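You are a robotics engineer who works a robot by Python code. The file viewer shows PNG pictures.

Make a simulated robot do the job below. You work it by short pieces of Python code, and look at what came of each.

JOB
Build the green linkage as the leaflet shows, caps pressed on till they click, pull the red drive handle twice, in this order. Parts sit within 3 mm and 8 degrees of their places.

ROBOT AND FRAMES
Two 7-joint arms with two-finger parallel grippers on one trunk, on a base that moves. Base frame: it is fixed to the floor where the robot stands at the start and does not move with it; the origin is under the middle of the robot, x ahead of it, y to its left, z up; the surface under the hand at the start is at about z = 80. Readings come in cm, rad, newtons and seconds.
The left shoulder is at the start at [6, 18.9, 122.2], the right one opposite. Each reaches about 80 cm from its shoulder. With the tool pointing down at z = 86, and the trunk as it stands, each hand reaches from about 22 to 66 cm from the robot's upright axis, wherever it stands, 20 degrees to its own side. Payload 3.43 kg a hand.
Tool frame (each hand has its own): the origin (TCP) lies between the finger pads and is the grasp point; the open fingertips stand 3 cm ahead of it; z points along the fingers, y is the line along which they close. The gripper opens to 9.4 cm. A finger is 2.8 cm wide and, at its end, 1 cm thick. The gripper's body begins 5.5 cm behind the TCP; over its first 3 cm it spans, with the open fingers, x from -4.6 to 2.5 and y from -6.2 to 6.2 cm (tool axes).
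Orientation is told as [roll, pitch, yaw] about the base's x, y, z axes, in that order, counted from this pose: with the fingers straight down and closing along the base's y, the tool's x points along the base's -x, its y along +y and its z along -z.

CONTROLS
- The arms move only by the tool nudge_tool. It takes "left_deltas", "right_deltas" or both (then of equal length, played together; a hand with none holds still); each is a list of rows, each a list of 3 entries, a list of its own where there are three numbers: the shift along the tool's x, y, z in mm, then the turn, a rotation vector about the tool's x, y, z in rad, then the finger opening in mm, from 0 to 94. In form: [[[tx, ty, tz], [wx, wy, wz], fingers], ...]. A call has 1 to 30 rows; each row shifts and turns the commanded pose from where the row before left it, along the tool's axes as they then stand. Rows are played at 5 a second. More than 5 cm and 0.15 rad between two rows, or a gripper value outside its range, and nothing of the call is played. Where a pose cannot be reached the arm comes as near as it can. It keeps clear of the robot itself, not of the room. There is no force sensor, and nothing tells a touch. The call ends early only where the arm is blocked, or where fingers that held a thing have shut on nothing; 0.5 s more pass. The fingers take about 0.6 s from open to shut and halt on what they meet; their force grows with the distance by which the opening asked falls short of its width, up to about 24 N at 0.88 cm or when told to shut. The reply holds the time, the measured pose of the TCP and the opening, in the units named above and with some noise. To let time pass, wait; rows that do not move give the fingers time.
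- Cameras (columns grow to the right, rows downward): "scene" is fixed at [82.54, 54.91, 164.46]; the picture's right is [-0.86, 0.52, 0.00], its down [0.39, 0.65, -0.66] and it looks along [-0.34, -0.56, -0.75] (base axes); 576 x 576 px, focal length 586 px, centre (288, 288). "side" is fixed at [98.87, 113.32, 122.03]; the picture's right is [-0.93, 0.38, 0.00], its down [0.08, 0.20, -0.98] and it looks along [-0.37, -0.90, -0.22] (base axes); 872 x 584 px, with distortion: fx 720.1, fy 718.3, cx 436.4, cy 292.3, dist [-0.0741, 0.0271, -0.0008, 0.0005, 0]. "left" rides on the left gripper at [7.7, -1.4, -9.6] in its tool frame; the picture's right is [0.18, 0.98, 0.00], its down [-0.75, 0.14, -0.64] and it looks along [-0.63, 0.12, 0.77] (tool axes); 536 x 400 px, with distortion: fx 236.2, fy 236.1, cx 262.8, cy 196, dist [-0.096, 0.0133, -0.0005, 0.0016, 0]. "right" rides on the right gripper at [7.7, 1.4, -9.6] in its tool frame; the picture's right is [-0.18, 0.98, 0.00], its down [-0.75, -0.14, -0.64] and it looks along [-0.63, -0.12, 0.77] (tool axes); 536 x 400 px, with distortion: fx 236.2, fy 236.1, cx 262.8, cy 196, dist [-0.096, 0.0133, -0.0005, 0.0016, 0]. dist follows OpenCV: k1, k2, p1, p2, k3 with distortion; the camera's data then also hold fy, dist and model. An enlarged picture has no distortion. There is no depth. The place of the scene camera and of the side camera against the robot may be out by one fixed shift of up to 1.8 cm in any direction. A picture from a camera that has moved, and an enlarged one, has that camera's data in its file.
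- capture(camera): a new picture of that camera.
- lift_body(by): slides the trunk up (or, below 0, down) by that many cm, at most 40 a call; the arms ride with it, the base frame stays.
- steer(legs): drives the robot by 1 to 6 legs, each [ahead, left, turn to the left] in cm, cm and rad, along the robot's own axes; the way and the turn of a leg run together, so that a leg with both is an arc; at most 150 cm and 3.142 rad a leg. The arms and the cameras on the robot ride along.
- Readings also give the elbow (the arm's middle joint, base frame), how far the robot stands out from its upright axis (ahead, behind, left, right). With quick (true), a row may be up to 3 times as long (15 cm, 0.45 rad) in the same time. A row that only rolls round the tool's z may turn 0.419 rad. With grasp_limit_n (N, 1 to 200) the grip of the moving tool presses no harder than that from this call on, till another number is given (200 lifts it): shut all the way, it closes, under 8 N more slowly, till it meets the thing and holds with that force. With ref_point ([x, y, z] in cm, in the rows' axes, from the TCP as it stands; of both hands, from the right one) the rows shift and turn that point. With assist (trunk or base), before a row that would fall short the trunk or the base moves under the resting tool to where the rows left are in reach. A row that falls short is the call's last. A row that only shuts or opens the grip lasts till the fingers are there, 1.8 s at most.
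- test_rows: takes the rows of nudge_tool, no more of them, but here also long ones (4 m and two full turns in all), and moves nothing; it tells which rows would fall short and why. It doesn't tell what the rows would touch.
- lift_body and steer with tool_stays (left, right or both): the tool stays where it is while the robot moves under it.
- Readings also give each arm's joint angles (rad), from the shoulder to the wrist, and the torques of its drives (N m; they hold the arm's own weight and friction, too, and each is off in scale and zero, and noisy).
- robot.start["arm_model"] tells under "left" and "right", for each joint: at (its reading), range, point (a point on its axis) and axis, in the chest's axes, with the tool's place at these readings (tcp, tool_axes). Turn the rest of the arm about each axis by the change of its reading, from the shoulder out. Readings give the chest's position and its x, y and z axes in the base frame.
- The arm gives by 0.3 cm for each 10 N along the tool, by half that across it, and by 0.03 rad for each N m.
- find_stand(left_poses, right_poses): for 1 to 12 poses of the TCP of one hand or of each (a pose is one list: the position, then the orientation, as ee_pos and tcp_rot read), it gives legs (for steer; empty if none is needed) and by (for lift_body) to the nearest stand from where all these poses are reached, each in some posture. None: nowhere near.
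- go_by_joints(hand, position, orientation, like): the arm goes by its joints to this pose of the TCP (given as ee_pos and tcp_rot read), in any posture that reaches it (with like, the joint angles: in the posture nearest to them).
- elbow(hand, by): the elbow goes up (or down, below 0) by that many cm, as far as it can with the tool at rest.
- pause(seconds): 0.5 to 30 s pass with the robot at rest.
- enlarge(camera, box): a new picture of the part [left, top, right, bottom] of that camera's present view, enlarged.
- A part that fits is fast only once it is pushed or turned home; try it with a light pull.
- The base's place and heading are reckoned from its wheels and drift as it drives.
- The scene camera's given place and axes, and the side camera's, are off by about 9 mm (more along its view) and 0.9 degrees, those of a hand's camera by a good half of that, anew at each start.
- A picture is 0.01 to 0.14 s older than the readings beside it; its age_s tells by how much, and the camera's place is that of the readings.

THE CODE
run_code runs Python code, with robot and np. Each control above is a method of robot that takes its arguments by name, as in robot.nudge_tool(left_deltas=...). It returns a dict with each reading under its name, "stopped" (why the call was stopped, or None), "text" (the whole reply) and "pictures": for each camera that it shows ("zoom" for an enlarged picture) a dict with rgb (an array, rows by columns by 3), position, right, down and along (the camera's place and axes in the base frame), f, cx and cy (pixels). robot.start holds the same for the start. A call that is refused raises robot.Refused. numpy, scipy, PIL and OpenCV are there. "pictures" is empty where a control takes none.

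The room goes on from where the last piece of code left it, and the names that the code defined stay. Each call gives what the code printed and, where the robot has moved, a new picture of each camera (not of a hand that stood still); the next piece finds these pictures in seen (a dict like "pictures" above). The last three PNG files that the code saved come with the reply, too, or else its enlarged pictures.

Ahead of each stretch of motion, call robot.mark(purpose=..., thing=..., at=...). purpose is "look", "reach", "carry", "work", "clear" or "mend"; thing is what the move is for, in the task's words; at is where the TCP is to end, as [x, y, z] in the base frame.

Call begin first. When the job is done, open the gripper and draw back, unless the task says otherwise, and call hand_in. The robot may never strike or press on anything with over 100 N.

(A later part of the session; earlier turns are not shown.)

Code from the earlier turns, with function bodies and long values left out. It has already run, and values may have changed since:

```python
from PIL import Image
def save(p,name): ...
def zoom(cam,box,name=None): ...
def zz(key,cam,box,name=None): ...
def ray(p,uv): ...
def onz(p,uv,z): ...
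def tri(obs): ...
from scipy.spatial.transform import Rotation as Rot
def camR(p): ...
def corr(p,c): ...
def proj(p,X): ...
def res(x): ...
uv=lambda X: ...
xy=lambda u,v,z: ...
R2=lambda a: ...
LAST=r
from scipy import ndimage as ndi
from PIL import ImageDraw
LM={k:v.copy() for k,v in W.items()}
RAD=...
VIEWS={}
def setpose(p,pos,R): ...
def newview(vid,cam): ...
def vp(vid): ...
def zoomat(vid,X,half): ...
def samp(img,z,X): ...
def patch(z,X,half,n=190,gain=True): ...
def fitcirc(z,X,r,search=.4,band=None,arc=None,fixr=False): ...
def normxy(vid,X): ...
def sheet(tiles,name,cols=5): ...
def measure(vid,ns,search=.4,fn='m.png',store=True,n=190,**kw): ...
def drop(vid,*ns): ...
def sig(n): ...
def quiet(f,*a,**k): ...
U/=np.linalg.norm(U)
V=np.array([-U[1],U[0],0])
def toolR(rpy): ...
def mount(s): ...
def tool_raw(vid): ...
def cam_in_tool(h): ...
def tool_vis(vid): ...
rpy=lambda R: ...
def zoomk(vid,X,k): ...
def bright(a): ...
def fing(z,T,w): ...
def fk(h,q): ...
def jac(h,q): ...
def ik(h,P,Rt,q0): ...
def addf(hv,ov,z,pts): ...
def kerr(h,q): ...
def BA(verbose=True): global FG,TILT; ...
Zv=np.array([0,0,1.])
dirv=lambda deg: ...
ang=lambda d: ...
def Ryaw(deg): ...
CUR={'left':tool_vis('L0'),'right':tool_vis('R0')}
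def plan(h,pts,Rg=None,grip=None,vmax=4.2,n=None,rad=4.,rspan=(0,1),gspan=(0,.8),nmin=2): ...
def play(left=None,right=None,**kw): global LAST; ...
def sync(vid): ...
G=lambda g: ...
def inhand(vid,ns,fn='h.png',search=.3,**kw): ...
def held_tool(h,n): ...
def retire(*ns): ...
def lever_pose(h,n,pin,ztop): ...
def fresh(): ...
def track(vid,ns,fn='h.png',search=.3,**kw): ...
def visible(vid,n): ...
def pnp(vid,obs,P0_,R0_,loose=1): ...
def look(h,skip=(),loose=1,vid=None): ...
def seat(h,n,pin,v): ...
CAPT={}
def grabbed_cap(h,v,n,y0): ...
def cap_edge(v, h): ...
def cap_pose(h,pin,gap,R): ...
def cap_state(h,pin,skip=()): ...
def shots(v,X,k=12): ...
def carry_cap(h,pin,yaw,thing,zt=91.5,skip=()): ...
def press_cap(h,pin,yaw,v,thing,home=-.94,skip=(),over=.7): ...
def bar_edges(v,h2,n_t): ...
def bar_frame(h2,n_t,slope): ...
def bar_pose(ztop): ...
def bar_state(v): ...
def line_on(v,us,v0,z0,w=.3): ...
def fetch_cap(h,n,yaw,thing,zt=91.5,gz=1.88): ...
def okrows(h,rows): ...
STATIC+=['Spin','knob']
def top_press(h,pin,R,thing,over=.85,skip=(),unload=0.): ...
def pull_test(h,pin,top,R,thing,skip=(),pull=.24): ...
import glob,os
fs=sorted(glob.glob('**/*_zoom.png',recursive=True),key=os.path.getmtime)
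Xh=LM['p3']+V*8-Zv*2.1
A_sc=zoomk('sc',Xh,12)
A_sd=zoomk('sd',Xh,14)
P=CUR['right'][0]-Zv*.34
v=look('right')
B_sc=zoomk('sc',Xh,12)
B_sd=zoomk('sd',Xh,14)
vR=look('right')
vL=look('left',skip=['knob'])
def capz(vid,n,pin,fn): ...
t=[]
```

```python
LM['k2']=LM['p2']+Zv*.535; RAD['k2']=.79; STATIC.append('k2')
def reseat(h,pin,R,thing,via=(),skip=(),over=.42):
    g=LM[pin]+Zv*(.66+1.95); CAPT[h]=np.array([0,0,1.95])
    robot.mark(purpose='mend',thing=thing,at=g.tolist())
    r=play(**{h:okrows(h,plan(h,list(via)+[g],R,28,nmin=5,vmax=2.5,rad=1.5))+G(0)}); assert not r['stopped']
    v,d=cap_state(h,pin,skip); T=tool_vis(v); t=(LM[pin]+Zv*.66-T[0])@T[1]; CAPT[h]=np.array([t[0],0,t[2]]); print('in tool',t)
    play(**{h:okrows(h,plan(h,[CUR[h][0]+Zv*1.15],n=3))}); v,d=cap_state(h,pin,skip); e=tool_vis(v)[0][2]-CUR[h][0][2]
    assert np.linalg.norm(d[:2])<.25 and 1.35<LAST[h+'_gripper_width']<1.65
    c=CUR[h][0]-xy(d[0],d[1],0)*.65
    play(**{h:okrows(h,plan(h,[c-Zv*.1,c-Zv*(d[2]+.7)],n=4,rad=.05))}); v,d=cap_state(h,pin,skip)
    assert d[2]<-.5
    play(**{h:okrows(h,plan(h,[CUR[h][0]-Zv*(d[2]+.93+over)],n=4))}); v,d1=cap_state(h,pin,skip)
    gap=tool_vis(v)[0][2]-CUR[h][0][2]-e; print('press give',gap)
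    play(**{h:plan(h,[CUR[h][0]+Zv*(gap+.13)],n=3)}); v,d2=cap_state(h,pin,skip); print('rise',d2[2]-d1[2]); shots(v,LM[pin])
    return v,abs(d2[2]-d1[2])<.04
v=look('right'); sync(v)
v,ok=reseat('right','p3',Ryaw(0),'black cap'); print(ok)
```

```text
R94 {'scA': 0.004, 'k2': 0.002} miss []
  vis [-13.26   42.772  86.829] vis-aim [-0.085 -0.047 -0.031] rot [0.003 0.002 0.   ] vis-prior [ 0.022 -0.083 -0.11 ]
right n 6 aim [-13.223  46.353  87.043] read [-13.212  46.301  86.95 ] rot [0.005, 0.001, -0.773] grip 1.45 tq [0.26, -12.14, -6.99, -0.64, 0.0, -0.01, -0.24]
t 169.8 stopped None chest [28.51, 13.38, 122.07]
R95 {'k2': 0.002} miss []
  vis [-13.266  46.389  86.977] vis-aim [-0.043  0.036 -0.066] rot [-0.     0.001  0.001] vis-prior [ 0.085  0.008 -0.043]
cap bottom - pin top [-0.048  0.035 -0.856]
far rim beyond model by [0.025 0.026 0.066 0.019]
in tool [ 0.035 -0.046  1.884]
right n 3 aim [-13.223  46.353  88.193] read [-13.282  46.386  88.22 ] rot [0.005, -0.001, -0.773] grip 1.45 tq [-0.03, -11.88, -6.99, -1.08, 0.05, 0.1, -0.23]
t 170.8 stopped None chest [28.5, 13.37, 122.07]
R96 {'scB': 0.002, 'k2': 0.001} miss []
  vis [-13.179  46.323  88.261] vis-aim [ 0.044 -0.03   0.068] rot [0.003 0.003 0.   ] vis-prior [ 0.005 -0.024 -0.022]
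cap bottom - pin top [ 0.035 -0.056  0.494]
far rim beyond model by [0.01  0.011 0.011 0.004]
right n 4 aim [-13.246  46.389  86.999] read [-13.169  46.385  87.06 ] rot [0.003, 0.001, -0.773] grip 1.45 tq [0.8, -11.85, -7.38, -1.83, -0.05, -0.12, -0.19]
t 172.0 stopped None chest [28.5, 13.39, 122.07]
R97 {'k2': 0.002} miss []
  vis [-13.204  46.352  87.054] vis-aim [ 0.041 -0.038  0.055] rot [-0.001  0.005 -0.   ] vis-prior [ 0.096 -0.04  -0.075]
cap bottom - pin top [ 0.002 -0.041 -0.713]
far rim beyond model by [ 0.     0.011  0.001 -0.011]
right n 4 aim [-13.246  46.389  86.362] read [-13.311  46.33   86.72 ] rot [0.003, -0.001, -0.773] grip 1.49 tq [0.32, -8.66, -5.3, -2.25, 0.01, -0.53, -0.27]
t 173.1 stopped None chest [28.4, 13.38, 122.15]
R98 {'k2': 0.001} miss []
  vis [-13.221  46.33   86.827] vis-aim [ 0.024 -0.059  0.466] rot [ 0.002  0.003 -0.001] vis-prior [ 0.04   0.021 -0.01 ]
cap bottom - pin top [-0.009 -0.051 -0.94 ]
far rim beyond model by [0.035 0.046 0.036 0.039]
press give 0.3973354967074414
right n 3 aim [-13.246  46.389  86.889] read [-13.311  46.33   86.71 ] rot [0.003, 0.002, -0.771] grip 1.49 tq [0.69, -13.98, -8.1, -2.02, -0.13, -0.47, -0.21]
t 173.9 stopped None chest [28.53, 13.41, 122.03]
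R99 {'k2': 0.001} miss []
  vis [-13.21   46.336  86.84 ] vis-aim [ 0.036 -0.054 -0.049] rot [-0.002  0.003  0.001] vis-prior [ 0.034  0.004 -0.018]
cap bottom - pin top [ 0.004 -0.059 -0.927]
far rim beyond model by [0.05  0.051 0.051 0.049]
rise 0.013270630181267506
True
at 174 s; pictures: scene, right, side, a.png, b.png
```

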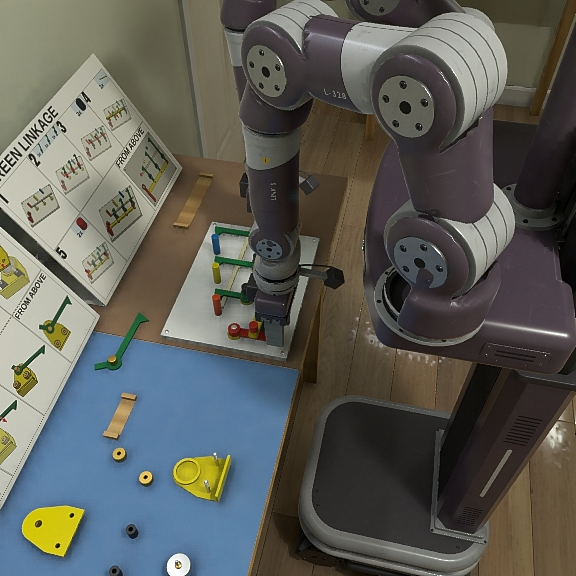

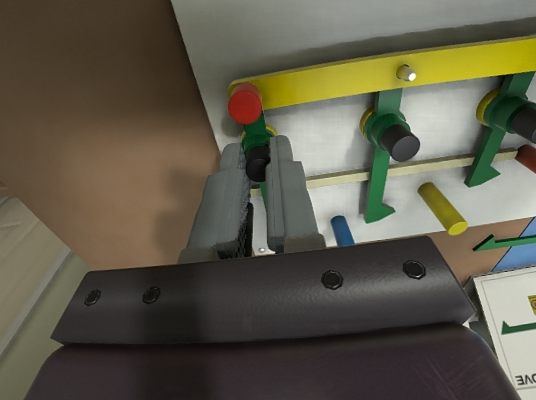

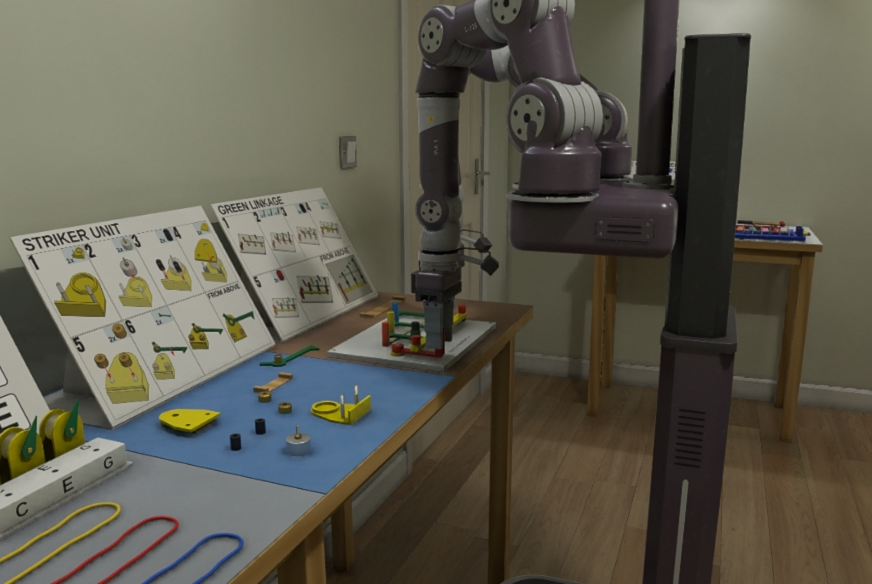

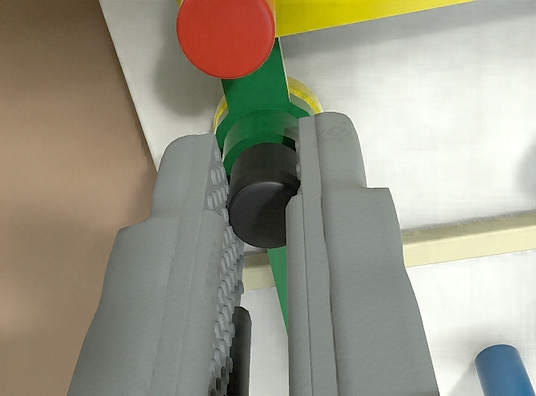

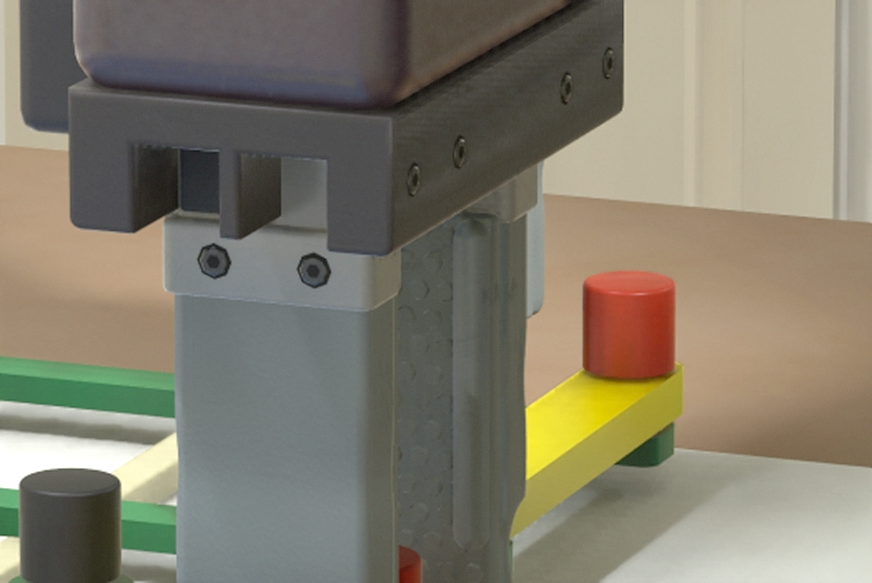

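```python
def letgo(h,thing,g=28):
    P=CUR[h][0]-Zv*.16
    robot.mark(purpose='clear',thing=thing,at=P.tolist())
    play(**{h:plan(h,[P],n=1)+G(0)+G(g)})
letgo('right','black cap')
v=look('right')
LM['rL']=LM['Lpin']+Zv*.535; RAD['rL']=.79; LM['rH']=LM['hpin']+Zv*.535; RAD['rH']=.79; RAD['k1']=RAD['k3']=.79
for n,p in(('k3','p3'),('k2','p2'),('rL','Lpin')): capz(v,n,p,'/tmp/x.jpg')
fresh()
for n,p in(('k1','p1'),('rH','hpin'),('rL','Lpin')): capz('sd',n,p,'/tmp/x.jpg')
shots(v,LM['p3'])
```

```text
right n 3 aim [-13.246  46.389  86.729] read [-13.077  46.391  86.69 ] rot [0.003, 0.002, -0.771] grip 2.8 tq [0.49, -12.43, -6.71, -0.73, -0.09, -0.01, -0.15]
t 174.9 stopped None chest [28.54, 13.36, 122.05]
R100 {'k2': 0.002} miss []
  vis [-13.133  46.379  86.862] vis-aim [ 0.112 -0.011  0.133] rot [-0.002  0.001 -0.   ] vis-prior [ 0.039 -0.068 -0.065]
R100 k3 top above pin 0.545 side off 0.066 r 0.794
R100 k2 top above pin 0.532 side off 0.003 r 0.790
R100 rL top above pin 0.413 side off 0.079 r 0.807
sd k1 top above pin 0.631 side off 0.009 r 0.813
sd rH top above pin 0.664 side off 0.055 r 0.814
sd rL top above pin 0.586 side off 0.045 r 0.822
at 175 s; pictures: scene, right, side, a.png, b.png
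```

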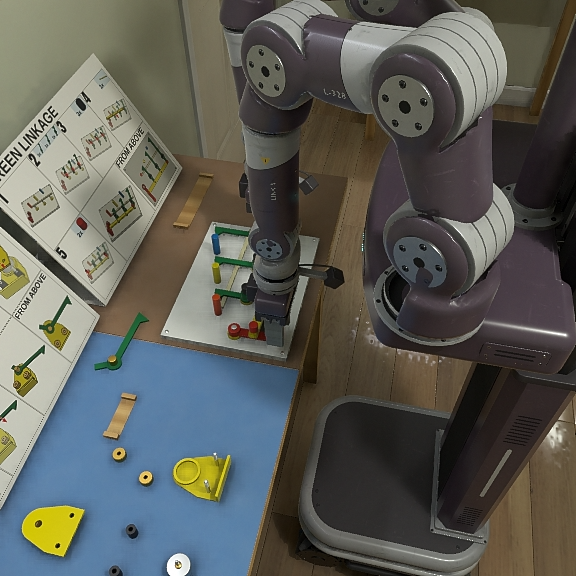

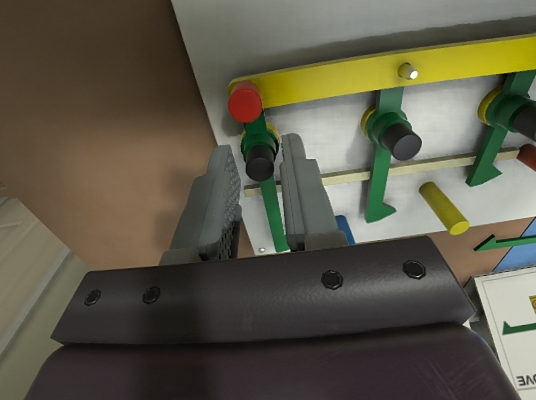

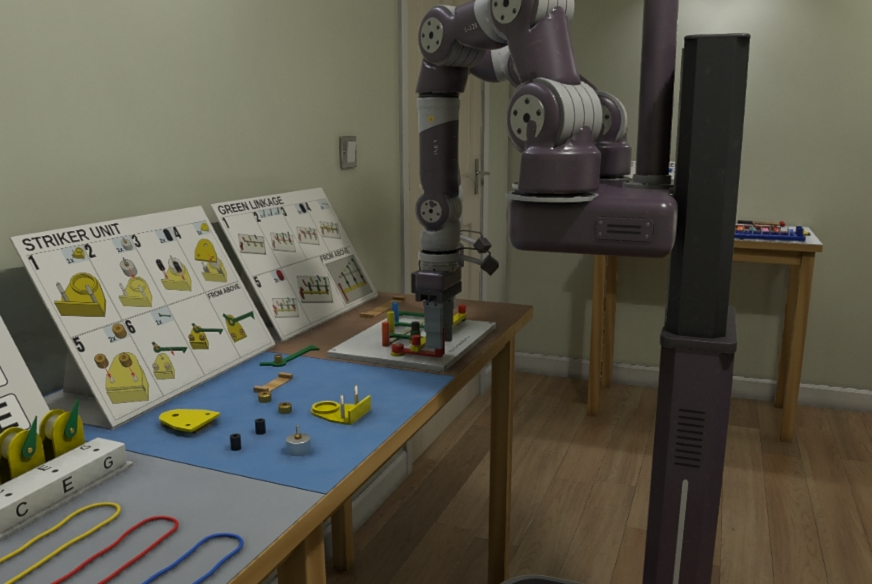

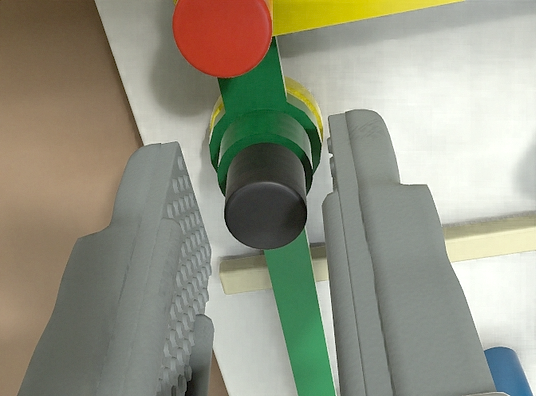

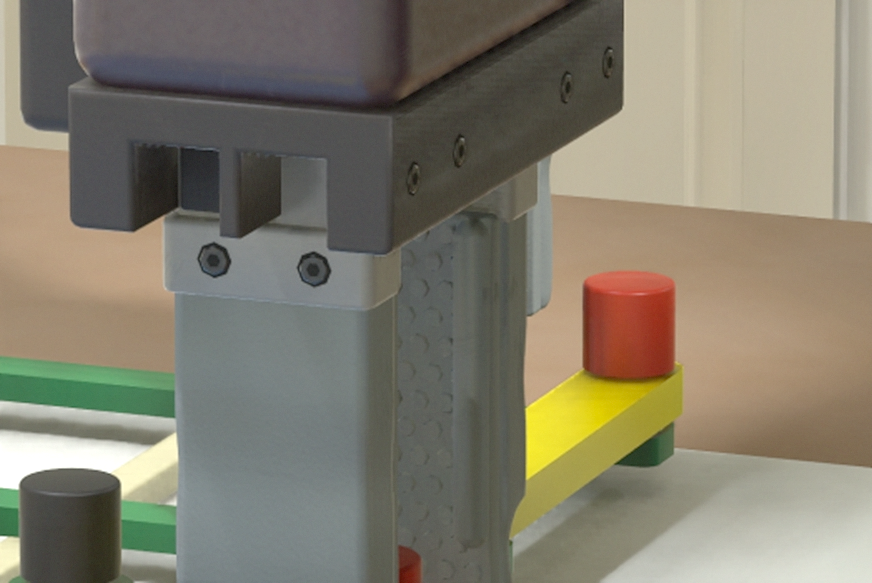

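```python
STATIC.append('k3'); LM['k3']=LM['p3']+Zv*.535
c=CUR['right'][0]; P=xy(-3,43,99)
rows=okrows('right',plan('right',[np.r_[c[:2],93],P],Ryaw(0),70,rad=3,gspan=(.3,1)))
robot.mark(purpose='clear',thing='black cap',at=P.tolist())
r=play(right=rows); assert not r['stopped']
v=look('left'); sync(v); c=CUR['left'][0]
via=[np.r_[c[:2],91.3],np.r_[LM['p1'][:2],90.8]]
v,ok=reseat('left','p1',Ryaw(0),'black cap',via=via); print(ok,LAST['left_joint angles'])
```

```text
right n 6 aim [-3. 43. 99.] read [-3.211 42.97  98.95 ] rot [-0.001, 0.003, -0.772] grip 6.99 tq [0.95, -9.39, -7.26, -2.21, 0.06, 0.08, -0.24]
t 176.6 stopped None chest [28.56, 13.3, 122.05]
L101 {'hpiv': 0.001, 'scD': 0.018, 'knob': 0.008, 'k2': 0.002} miss ['scB']
  vis [-37.332  38.398  87.071] vis-aim [-0.1    0.062 -0.129] rot [-0.001 -0.    -0.001] vis-prior [-0.034  0.019  0.047]
left n 12 aim [-29.225  46.35   87.02 ] read [-29.266  46.211  86.93 ] rot [0.006, 0.0, -0.774] grip 1.49 tq [-0.39, -13.83, -5.23, -0.41, 0.07, 0.08, 0.11]
t 180.0 stopped None chest [28.48, 13.2, 122.13]
L102 {'hpiv': 0.001, 'knob': 0.001, 'k2': 0.001} miss ['scD']
  vis [-29.185  46.228  87.027] vis-aim [ 0.04  -0.122  0.007] rot [-0.     0.007 -0.001] vis-prior [ 0.041 -0.012 -0.031]
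cap bottom - pin top [ 0.018 -0.123 -0.783]
far rim beyond model by [0.135 0.126 0.131 0.129]
in tool [-0.123  0.027  1.957]
left n 3 aim [-29.225  46.35   88.17 ] read [-29.236  46.323  88.24 ] rot [0.006, -0.001, -0.774] grip 1.49 tq [0.07, -14.28, -5.02, -0.32, 0.08, 0.06, 0.08]
t 181.1 stopped None chest [28.48, 13.2, 122.13]
L103 {'hpiv': 0.005, 'scB': 0.008, 'knob': 0.003, 'k2': 0.003} miss ['scD']
  vis [-29.123  46.359  88.154] vis-aim [ 0.102  0.009 -0.017] rot [ 0.001  0.005 -0.001] vis-prior [ 0.005 -0.001 -0.002]
cap bottom - pin top [0.084 0.134 0.336]
far rim beyond model by [0.01  0.221 0.001 0.014]
left n 4 aim [-29.28   46.263  87.134] read [-29.281  46.126  87.14 ] rot [0.006, 0.0, -0.774] grip 1.49 tq [-0.18, -13.55, -5.07, -0.68, 0.13, 0.04, 0.07]
t 182.2 stopped None chest [28.49, 13.19, 122.13]
L104 {'hpiv': 0.001, 'knob': 0.002, 'k2': 0.001} miss ['scD']
  vis [-29.195  46.183  87.132] vis-aim [ 0.085 -0.079 -0.002] rot [-0.002  0.008 -0.001] vis-prior [-0.094 -0.05   0.021]
cap bottom - pin top [ 0.004 -0.05  -0.686]
far rim beyond model by [0.01  0.011 0.001 0.014]
left n 4 aim [-29.28   46.263  86.47 ] read [-29.202  46.189  86.85 ] rot [0.006, -0.001, -0.774] grip 1.49 tq [-0.6, -10.13, -4.04, -1.27, 0.12, -0.34, 0.08]
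t 183.0 stopped None chest [28.41, 13.43, 122.06]
L105 {'hpiv': 0.0, 'knob': 0.003, 'k2': 0.002} miss ['scD']
  vis [-29.205  46.208  86.896] vis-aim [ 0.075 -0.054  0.426] rot [ 0.001  0.006 -0.001] vis-prior [ 0.08  -0.058  0.023]
cap bottom - pin top [-0.001 -0.014 -0.922]
far rim beyond model by [0.01  0.011 0.016 0.014]
press give 0.44234203238784175
left n 3 aim [-29.28   46.263  87.042] read [-29.202  46.189  86.85 ] rot [0.006, 0.002, -0.774] grip 1.49 tq [-0.78, -15.5, -5.59, -0.31, 0.14, 0.1, 0.09]
t 183.7 stopped None chest [28.57, 13.26, 122.0]
L106 {'hpiv': 0.0, 'knob': 0.002, 'k2': 0.002} miss ['scD']
  vis [-29.207  46.214  86.895] vis-aim [ 0.072 -0.049 -0.147] rot [-0.001  0.007 -0.002] vis-prior [ 0.078 -0.055  0.033]
cap bottom - pin top [-0.006 -0.017 -0.922]
far rim beyond model by [0.01  0.011 0.016 0.014]
rise -0.0008700411189437318
True [-0.59, 1.138, -0.126, 2.061, -0.072, 0.072, 0.654]
at 184 s; pictures: scene, right, left, side, a.png, b.png
```

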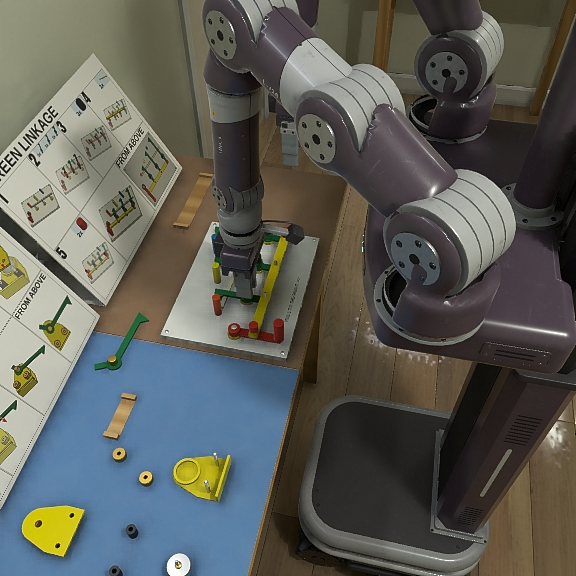

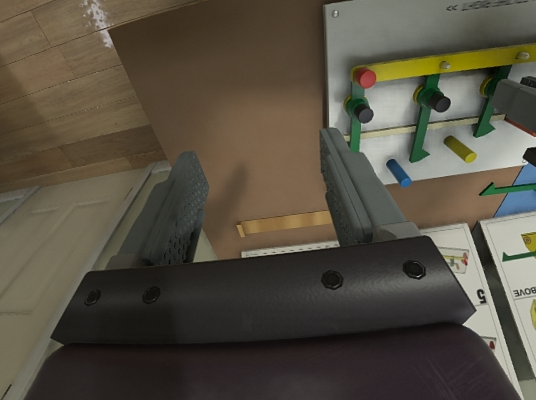

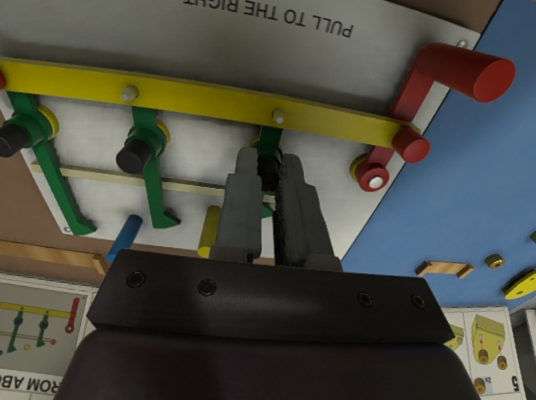

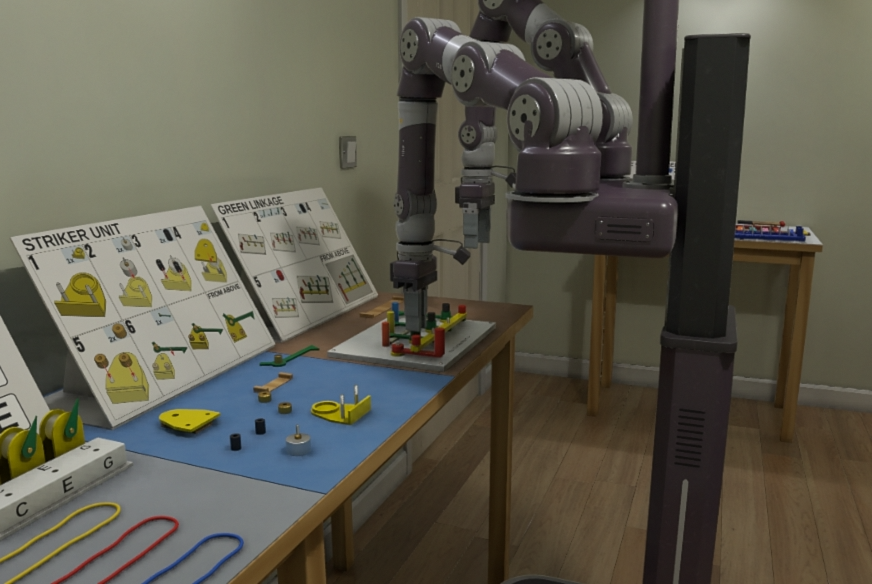

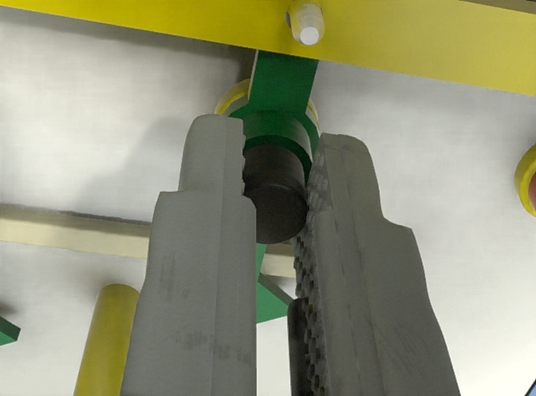

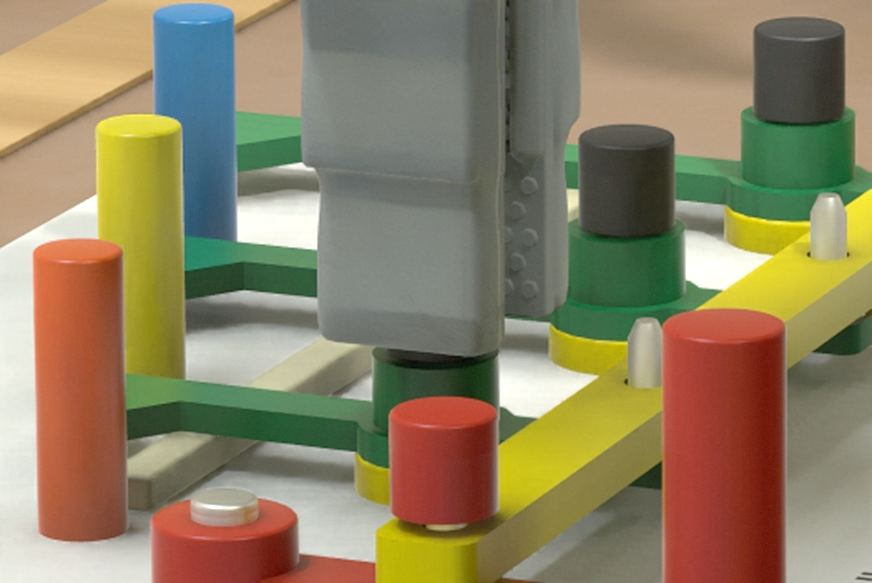

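```python
letgo('left','black cap')
v=look('left'); capz(v,'k1','p1','/tmp/x.jpg'); sync(v); c=CUR['left'][0]
g=LM['hpin']+Zv*2.61; via=None
for z1,z2 in((89.8,89.8),(90.2,89.8),(89.6,89.4),(90.5,90.5),(91,90)):
    w=[np.r_[c[:2],z1],np.r_[g[:2],z2]]
    try: okrows('left',plan('left',w+[g],Ryaw(0),28,nmin=5,vmax=2.5,rad=1.5)); via=w; break
    except RuntimeError as e: print(z1,z2,str(e)[:140])
assert via is not None
v,ok=reseat('left','hpin',Ryaw(0),'red cap',via=via,over=.4); print(ok,LAST['left_joint angles'])
```

```text
left n 3 aim [-29.28   46.263  86.882] read [-29.203  46.146  86.89 ] rot [0.0, 0.0, -0.773] grip 2.8 tq [-0.5, -13.28, -5.35, -0.71, 0.0, 0.19, 0.13]
t 184.6 stopped None chest [28.53, 13.29, 122.03]
L107 {'hpiv': 0.001, 'knob': 0.002, 'k2': 0.0} miss ['scD']
  vis [-29.202  46.178  86.936] vis-aim [ 0.077 -0.085  0.054] rot [-0.001  0.002 -0.001] vis-prior [ 0.086 -0.097 -0.036]
L107 k1 top above pin 0.522 side off 0.005 r 0.795
left n 9 aim [-37.223  42.748  86.931] read [-37.378  42.61   86.85 ] rot [0.002, 0.002, -0.773] grip 1.5 tq [-0.25, -12.12, -4.2, 0.58, 0.0, 0.05, 0.14]
t 187.1 stopped None chest [28.54, 13.31, 122.03]
L108 {'nut2': 0.001, 'scD': 0.019, 'knob': 0.009, 'k2': 0.002} miss ['scB']
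  vis [-37.278  42.803  86.909] vis-aim [-0.055  0.055 -0.021] rot [-0.002  0.004 -0.001] vis-prior [-0.028  0.033  0.118]
cap bottom - pin top [-0.067  0.049 -0.811]
far rim beyond model by [ 0.015 -0.024 -0.019 -0.021]
in tool [ 0.052 -0.062  1.929]
left n 3 aim [-37.223  42.748  88.081] read [-37.264  42.693  88.04 ] rot [0.002, 0.002, -0.773] grip 1.5 tq [-0.33, -11.72, -4.36, 0.48, 0.09, 0.19, 0.08]
t 188.0 stopped None chest [28.51, 13.27, 122.17]
L109 {'nut2': 0.004, 'scB': 0.013, 'scD': 0.022, 'knob': 0.008, 'k2': 0.005} miss []
  vis [-37.305  42.727  88.05 ] vis-aim [-0.082 -0.021 -0.031] rot [-0.     0.003 -0.001] vis-prior [ 0.055 -0.071  0.158]
cap bottom - pin top [-0.092 -0.074  0.351]
far rim beyond model by [0.02  0.026 0.026 0.014]
left n 4 aim [-37.163  42.796  87.03 ] read [-37.242  42.686  87.09 ] rot [0.003, 0.003, -0.772] grip 1.5 tq [-0.78, -11.84, -4.08, 0.24, 0.13, -0.07, 0.15]
t 189.3 stopped None chest [28.5, 13.27, 122.17]
L110 {'nut2': 0.002, 'scD': 0.019, 'knob': 0.013, 'k2': 0.005} miss ['scB']
  vis [-37.257  42.821  87.025] vis-aim [-0.093  0.025 -0.005] rot [-0.001  0.003 -0.002] vis-prior [-0.02   0.01   0.101]
cap bottom - pin top [-0.045  0.016 -0.674]
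far rim beyond model by [0.05  0.011 0.011 0.014]
left n 4 aim [-37.163  42.796  86.374] read [-37.243  42.672  86.76 ] rot [0.004, 0.004, -0.775] grip 1.5 tq [0.26, -8.56, -3.02, -0.43, 0.48, -0.47, 0.04]
t 190.3 stopped None chest [28.46, 13.45, 122.16]
L111 {'nut2': 0.002, 'scD': 0.023, 'knob': 0.009, 'k2': 0.003} miss ['scB']
  vis [-37.222  42.778  86.79 ] vis-aim [-0.058 -0.018  0.417] rot [-0.003  0.003 -0.002] vis-prior [0.081 0.048 0.015]
cap bottom - pin top [-0.01  -0.03  -0.909]
far rim beyond model by [0.05  0.051 0.441 0.014]
press give 0.4473472088280914
left n 3 aim [-37.163  42.796  86.951] read [-37.236  42.665  86.76 ] rot [0.006, 0.003, -0.771] grip 1.49 tq [0.1, -13.67, -5.41, -0.11, 0.0, -0.21, 0.17]
t 191.3 stopped None chest [28.62, 13.21, 121.98]
L112 {'nut2': 0.001, 'scD': 0.022, 'knob': 0.009, 'k2': 0.002} miss ['scB']
  vis [-37.218  42.78   86.786] vis-aim [-0.055 -0.016 -0.165] rot [-0.002  0.004 -0.002] vis-prior [ 0.034 -0.015  0.098]
cap bottom - pin top [-0.01  -0.028 -0.913]
far rim beyond model by [0.05  0.051 0.026 0.029]
rise -0.004799475644617246
True [-0.415, 1.056, 0.009, 2.25, 0.017, -0.171, 0.391]
at 191 s; pictures: scene, left, side, a.png, b.png
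```

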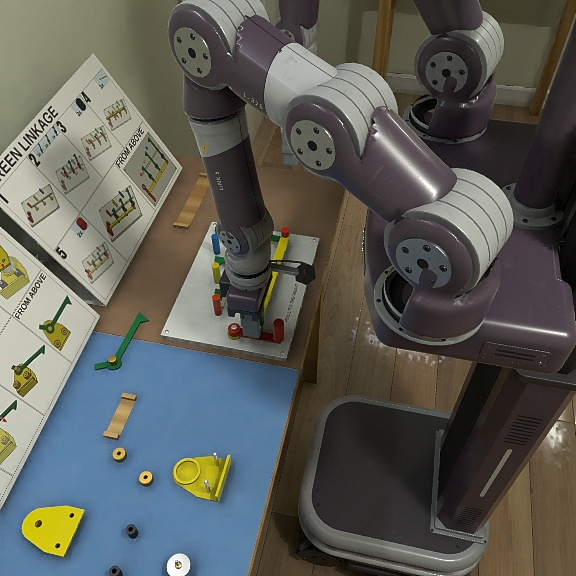

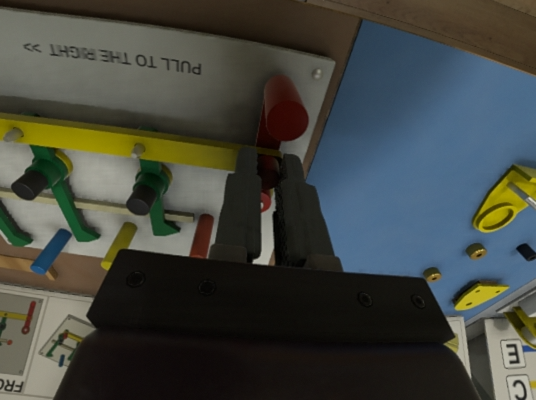

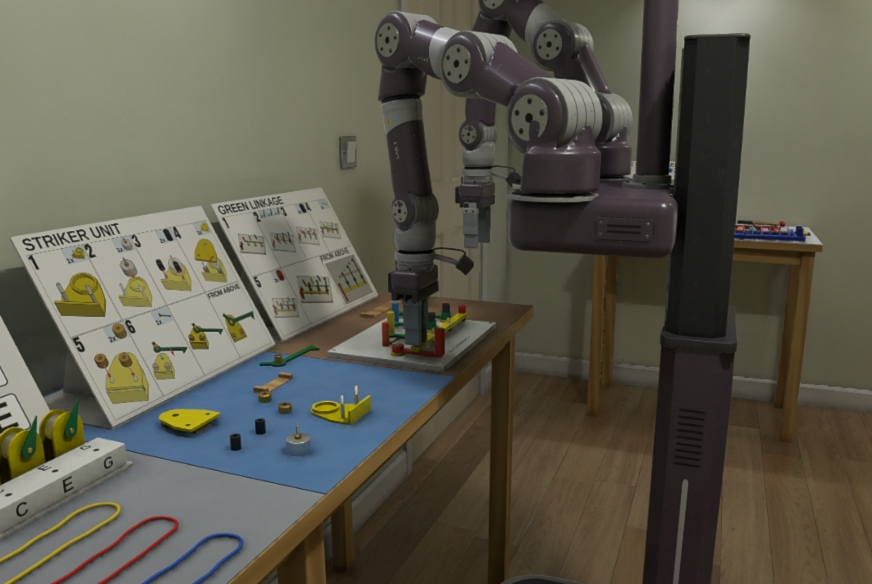

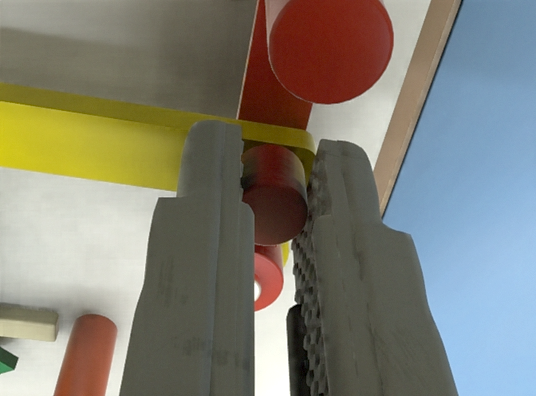

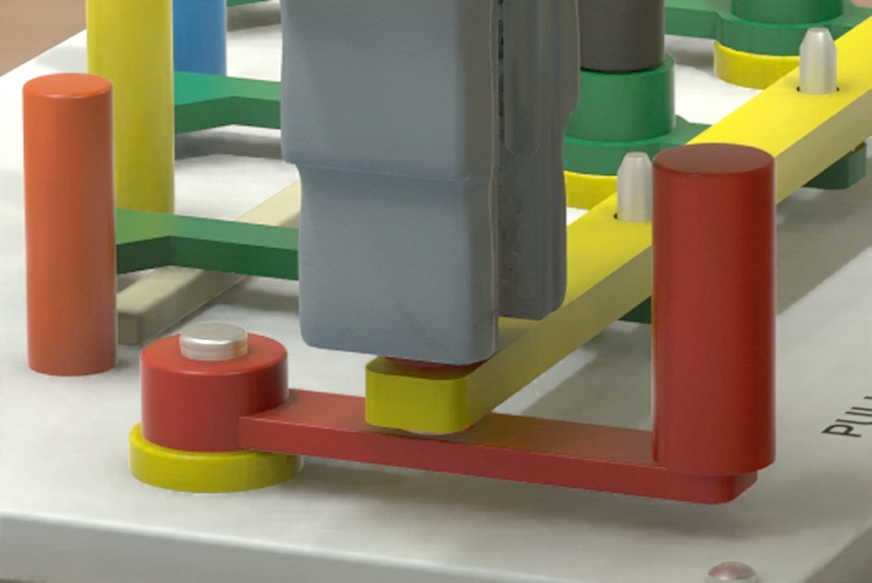

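```python
letgo('left','red cap',32)
v=look('left'); sync(v)
K=np.r_[LM['knob'][:2],87.0]
robot.mark(purpose='reach',thing='red drive handle',at=K.tolist())
play(okrows('left',plan('left',[K],Ryaw(0),n=5)))
vL=look('left'); vR=look('right'); fresh()
for vid in(vL,vR,'sd'):
    for n,p in(('k1','p1'),('k2','p2'),('k3','p3'),('rH','hpin'),('rL','Lpin')):
        if vid=='sd' and n in('k2','k3'): continue
        if vid=='sd' or visible(vid,n): capz(vid,n,p,'/tmp/x.jpg')
t=[]
for pin,post in(('p1','ora'),('p2','yel'),('p3','blue')):
    X=np.r_[LM[post][:2],82.32]+U*2.5; z=zoomat(vR,X,3.6); im=Image.fromarray(patch(z,X,4,400)); t.append(im); print(pin,'post',uv(LM[post]-LM[pin]),'patch centre',uv(X-LM[pin]))
sheet(t,'a.png'); save(bright(zoomk('sd',LM['p1']-V*2,8)['rgb']),'b.png')
```

```text
left n 3 aim [-37.163  42.796  86.791] read [-37.164  42.72   86.73 ] rot [0.001, -0.004, -0.774] grip 3.19 tq [-0.8, -12.17, -4.17, 0.94, 0.13, 0.18, 0.08]
t 192.2 stopped None chest [28.49, 13.29, 122.11]
L113 {'hpiv': 0.007, 'nut2': 0.003, 'scD': 0.024, 'knob': 0.01, 'k2': 0.001} miss ['scB']
  vis [-37.239  42.862  86.707] vis-aim [-0.075  0.066 -0.084] rot [ 0.004 -0.    -0.003] vis-prior [-0.018 -0.015 -0.002]
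left n 5 aim [-37.232  38.336  87.   ] read [-37.38   38.261  87.04 ] rot [0.001, -0.004, -0.774] grip 3.19 tq [0.02, -11.47, -3.49, 1.72, -0.03, 0.16, 0.14]
t 193.6 stopped None chest [28.46, 13.31, 122.11]
L114 {'hpiv': 0.005, 'scD': 0.01, 'knob': 0.011} miss ['scB']
  vis [-37.264  38.243  87.073] vis-aim [-0.032 -0.093  0.073] rot [ 0.004 -0.001 -0.002] vis-prior [-0.095  0.072  0.08 ]
R115 {'blue': 0.003, 'yel': 0.008, 'scA': 0.009, 'k2': 0.015, 'k3': 0.007} miss []
  vis [-3.032 42.994 99.073] vis-aim [-0.032 -0.006  0.073] rot [-0.004 -0.003  0.   ] vis-prior [ 0.075 -0.11  -0.074]
L114 k2 top above pin 0.562 side off 0.018 r 0.795
L114 rH top above pin 0.576 side off 0.002 r 0.784
R115 k2 top above pin 0.558 side off 0.009 r 0.781
R115 k3 top above pin 0.545 side off 0.001 r 0.783
R115 rL top above pin 0.580 side off 0.054 r 0.764
sd k1 top above pin 0.557 side off 0.000 r 0.792
sd rH top above pin 0.570 side off 0.007 r 0.823
sd rL top above pin 0.581 side off 0.056 r 0.837
p1 post [-4.093  4.242  1.287] patch centre [-1.593  4.242 -2.09 ]
p2 post [-4.781  6.639  1.271] patch centre [-2.281  6.639 -2.105]
p3 post [-5.463  9.045  1.274] patch centre [-2.963  9.045 -2.113]
at 194 s; pictures: scene, left, side, a.png, b.png
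```

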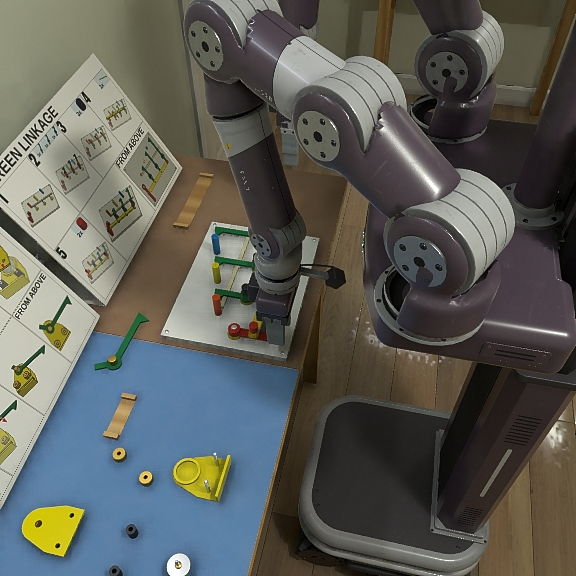

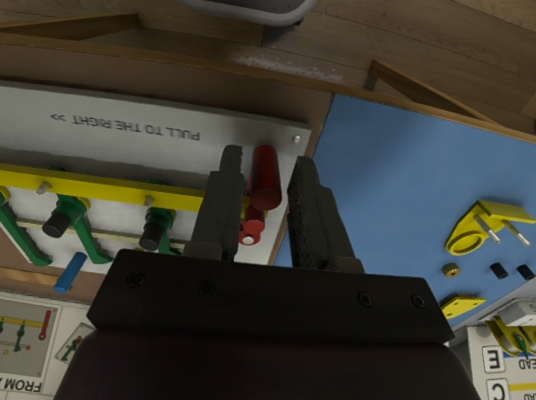

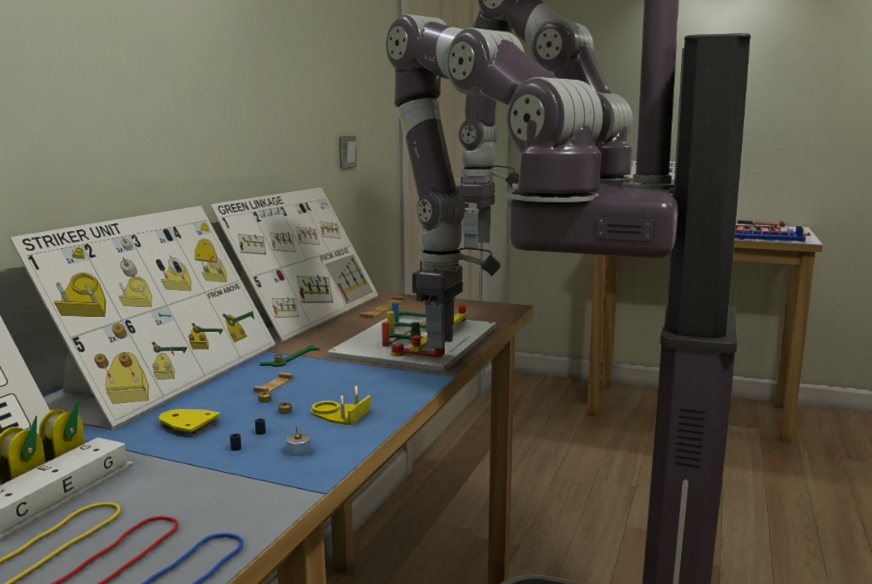

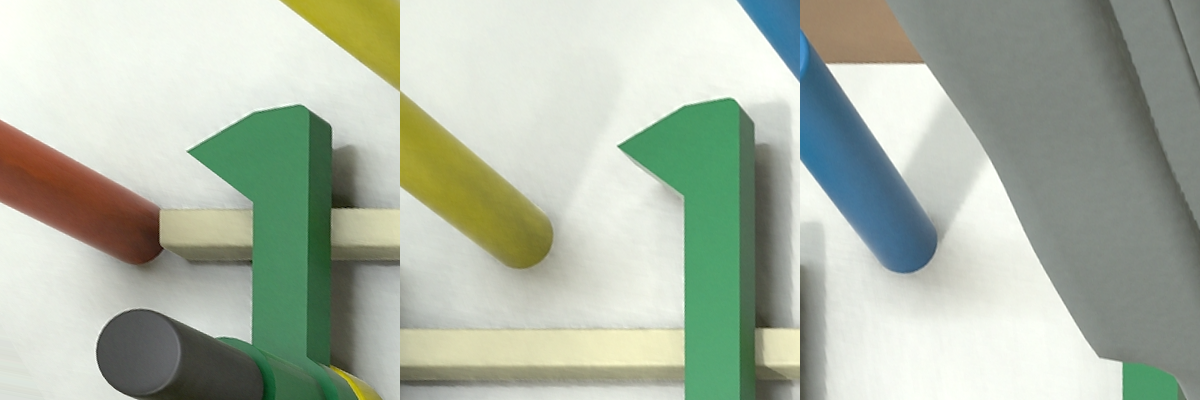

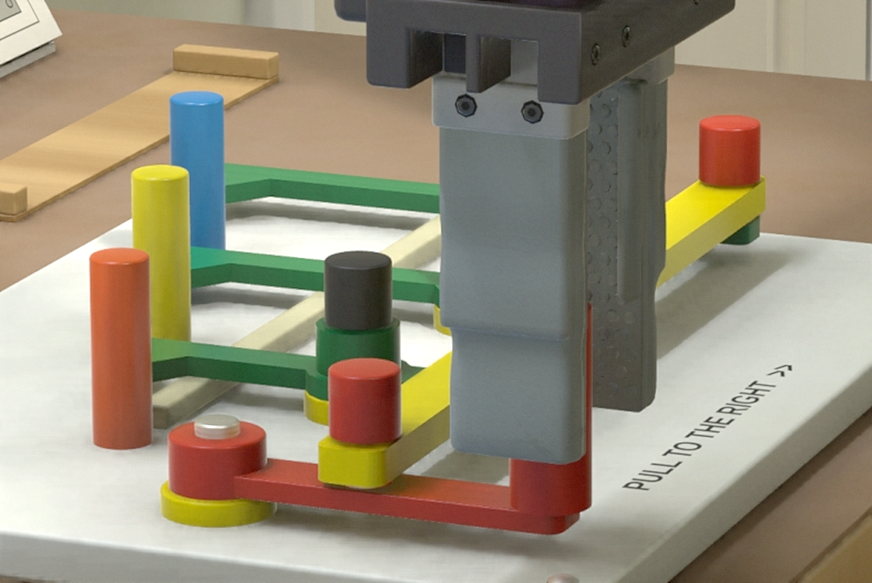

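```python
STATIC.remove('knob'); sync(vL)
PIV=LM['hpiv'].copy(); TH=[0.]
def arc(to,n=6):
    P,R=CUR['left']; t=(np.arange(n)+.5)/n; w=np.minimum(1,np.minimum(t,1-t)/.3); f=np.cumsum(w)/w.sum(); rows=[]; p0,r0=P,R
    for a in f:
        Q=Rot.from_rotvec(Zv*np.radians(to-TH[0])*a).as_matrix(); p=PIV+Q@(P-PIV); r=Q@R
        rows.append([(10*r0.T@(p-p0)).tolist(),Rot.from_matrix(r0.T@r).as_rotvec().tolist(),0.]); p0,r0=p,r
    okrows('left',rows); robot.mark(purpose='work',thing='red drive handle',at=p.tolist()); r=play(rows); TH[0]=to; return r
MP0=LM['Mpin'].copy(); RH0=LM['rH'].copy(); RL0=LM['rL'].copy()
def link_state():
    vR=quiet(look,'right'); fresh(); Q=Rot.from_rotvec(Zv*np.radians(TH[0])).as_matrix()
    for n,X0,pv,vid in(('rH',RH0,'hpiv','sc'),('Mpin',MP0,'p2',vR),('rL',RL0,'p3',vR)):
        LM[n]=LM[pv]+Q@(X0-LM[pv]); o=quiet(measure,vid,[n],.25,'/tmp/x.jpg',store=False); print(n,'angle %.1f'%(ang(o[n][0]-LM[pv])+90),'r %.3f'%o[n][1])
    t=[]
    for vid in(vR,'sc'):
        for post in('ora','yel','blue'):
            X=np.r_[LM[post][:2],82.32]+U*1; t.append(Image.fromarray(patch(zoomat(vid,X,2.5),X,2.5,330)))
    sheet(t,'a.png',3); save(bright(zoomk('sd',LM['p1']-V*0,8)['rgb']),'b.png')
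robot.mark(purpose='reach',thing='red drive handle',at=K.tolist())
play(G(0),grasp_limit_n=8)
r=arc(16.5,7); link_state()
```

```text
left n 1 aim [-37.264  38.243  87.073] read [-37.338  38.274  87.01 ] rot [0.001, 0.001, -0.77] grip 1.79 tq [-0.49, -10.56, -2.84, 1.82, 0.05, 0.34, 0.1]
t 195.0 stopped None chest [28.47, 13.31, 122.11]
left n 7 aim [-34.962  38.568  87.073] read [-35.079  38.551  86.92 ] rot [0.002, 0.0, -0.485] grip 1.79 tq [-1.32, -12.98, -4.93, -0.33, -0.07, -0.37, 0.12]
t 196.7 stopped None chest [28.47, 13.39, 122.02]
rH angle 16.0 r 0.779
Mpin angle 13.2 r 0.169
rL angle 12.6 r 0.776
at 197 s; pictures: scene, left, side, a.png, b.png
```

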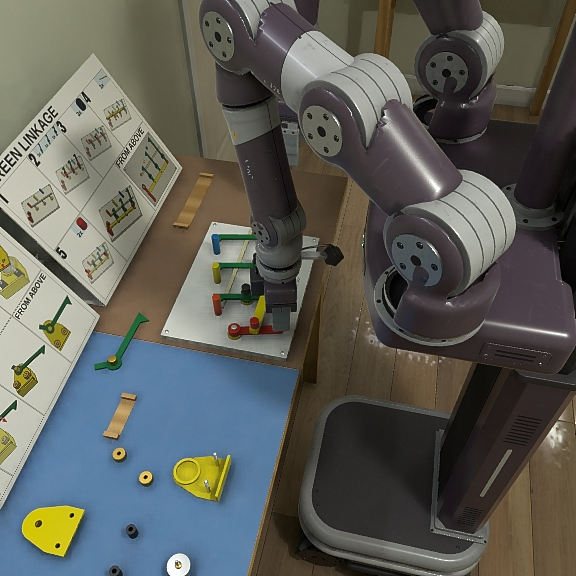

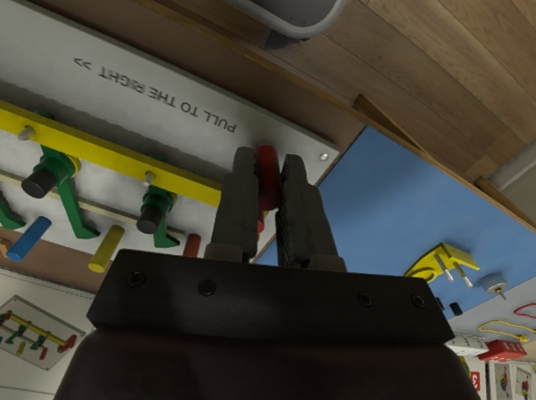

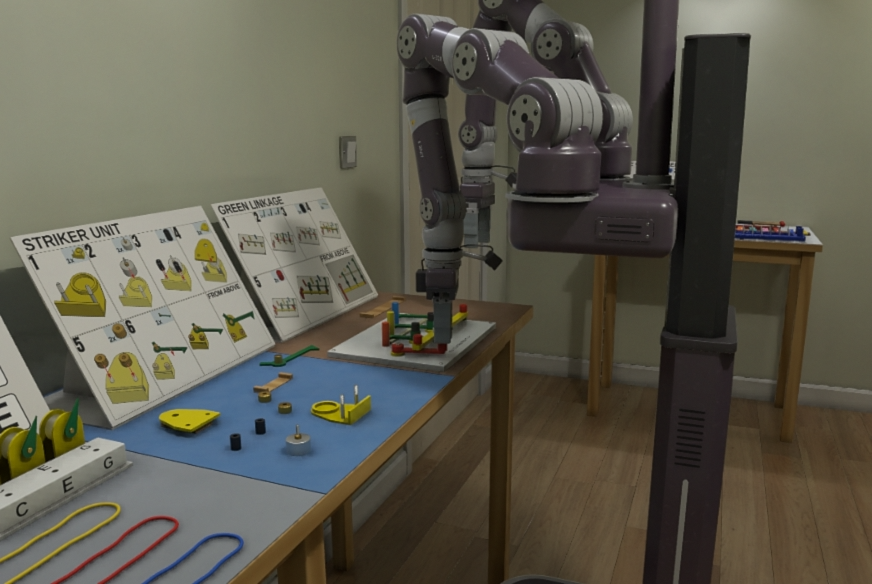

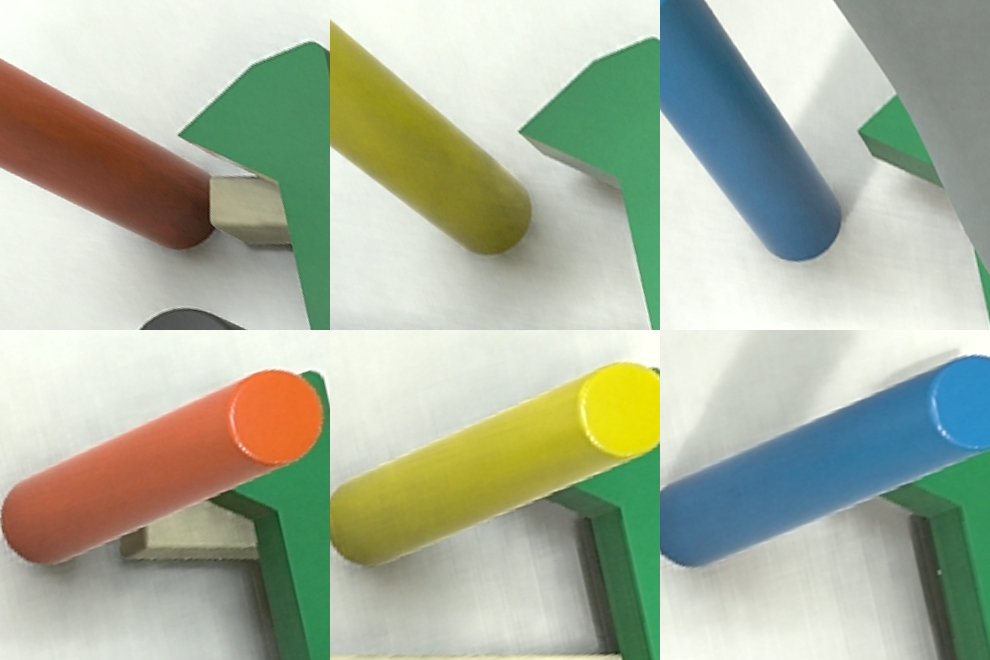

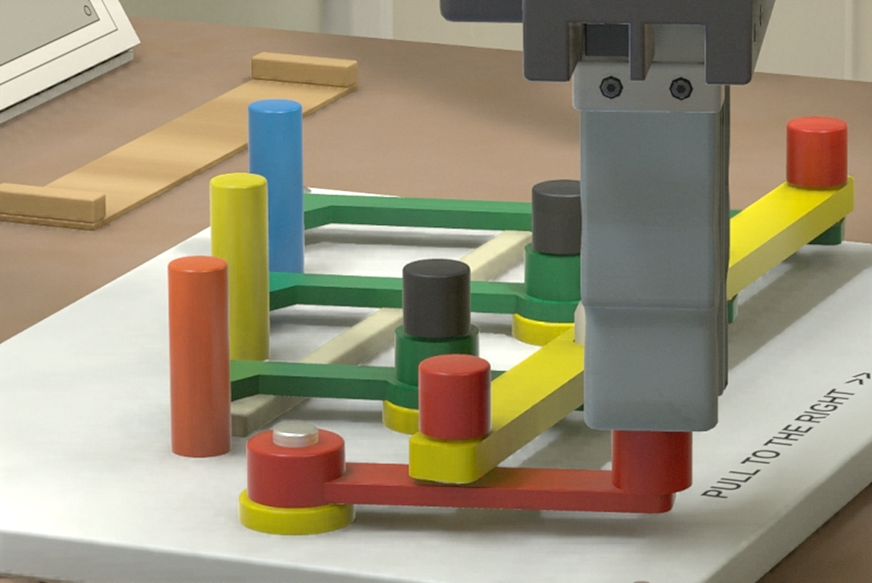

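```python
r=arc(21.6,3); link_state()
```

```text
left n 3 aim [-34.28   38.801  87.073] read [-34.93   38.528  86.96 ] rot [0.01, 0.007, -0.395] grip 1.83 tq [-3.73, -15.39, -8.6, -4.91, -0.54, -2.11, 0.11]
t 197.5 stopped None chest [28.72, 13.56, 122.07]
rH angle 16.5 r 0.782
Mpin angle 18.1 r 0.149
rL angle 19.9 r 0.812
at 200 s; pictures: scene, left, side, a.png, b.png
```

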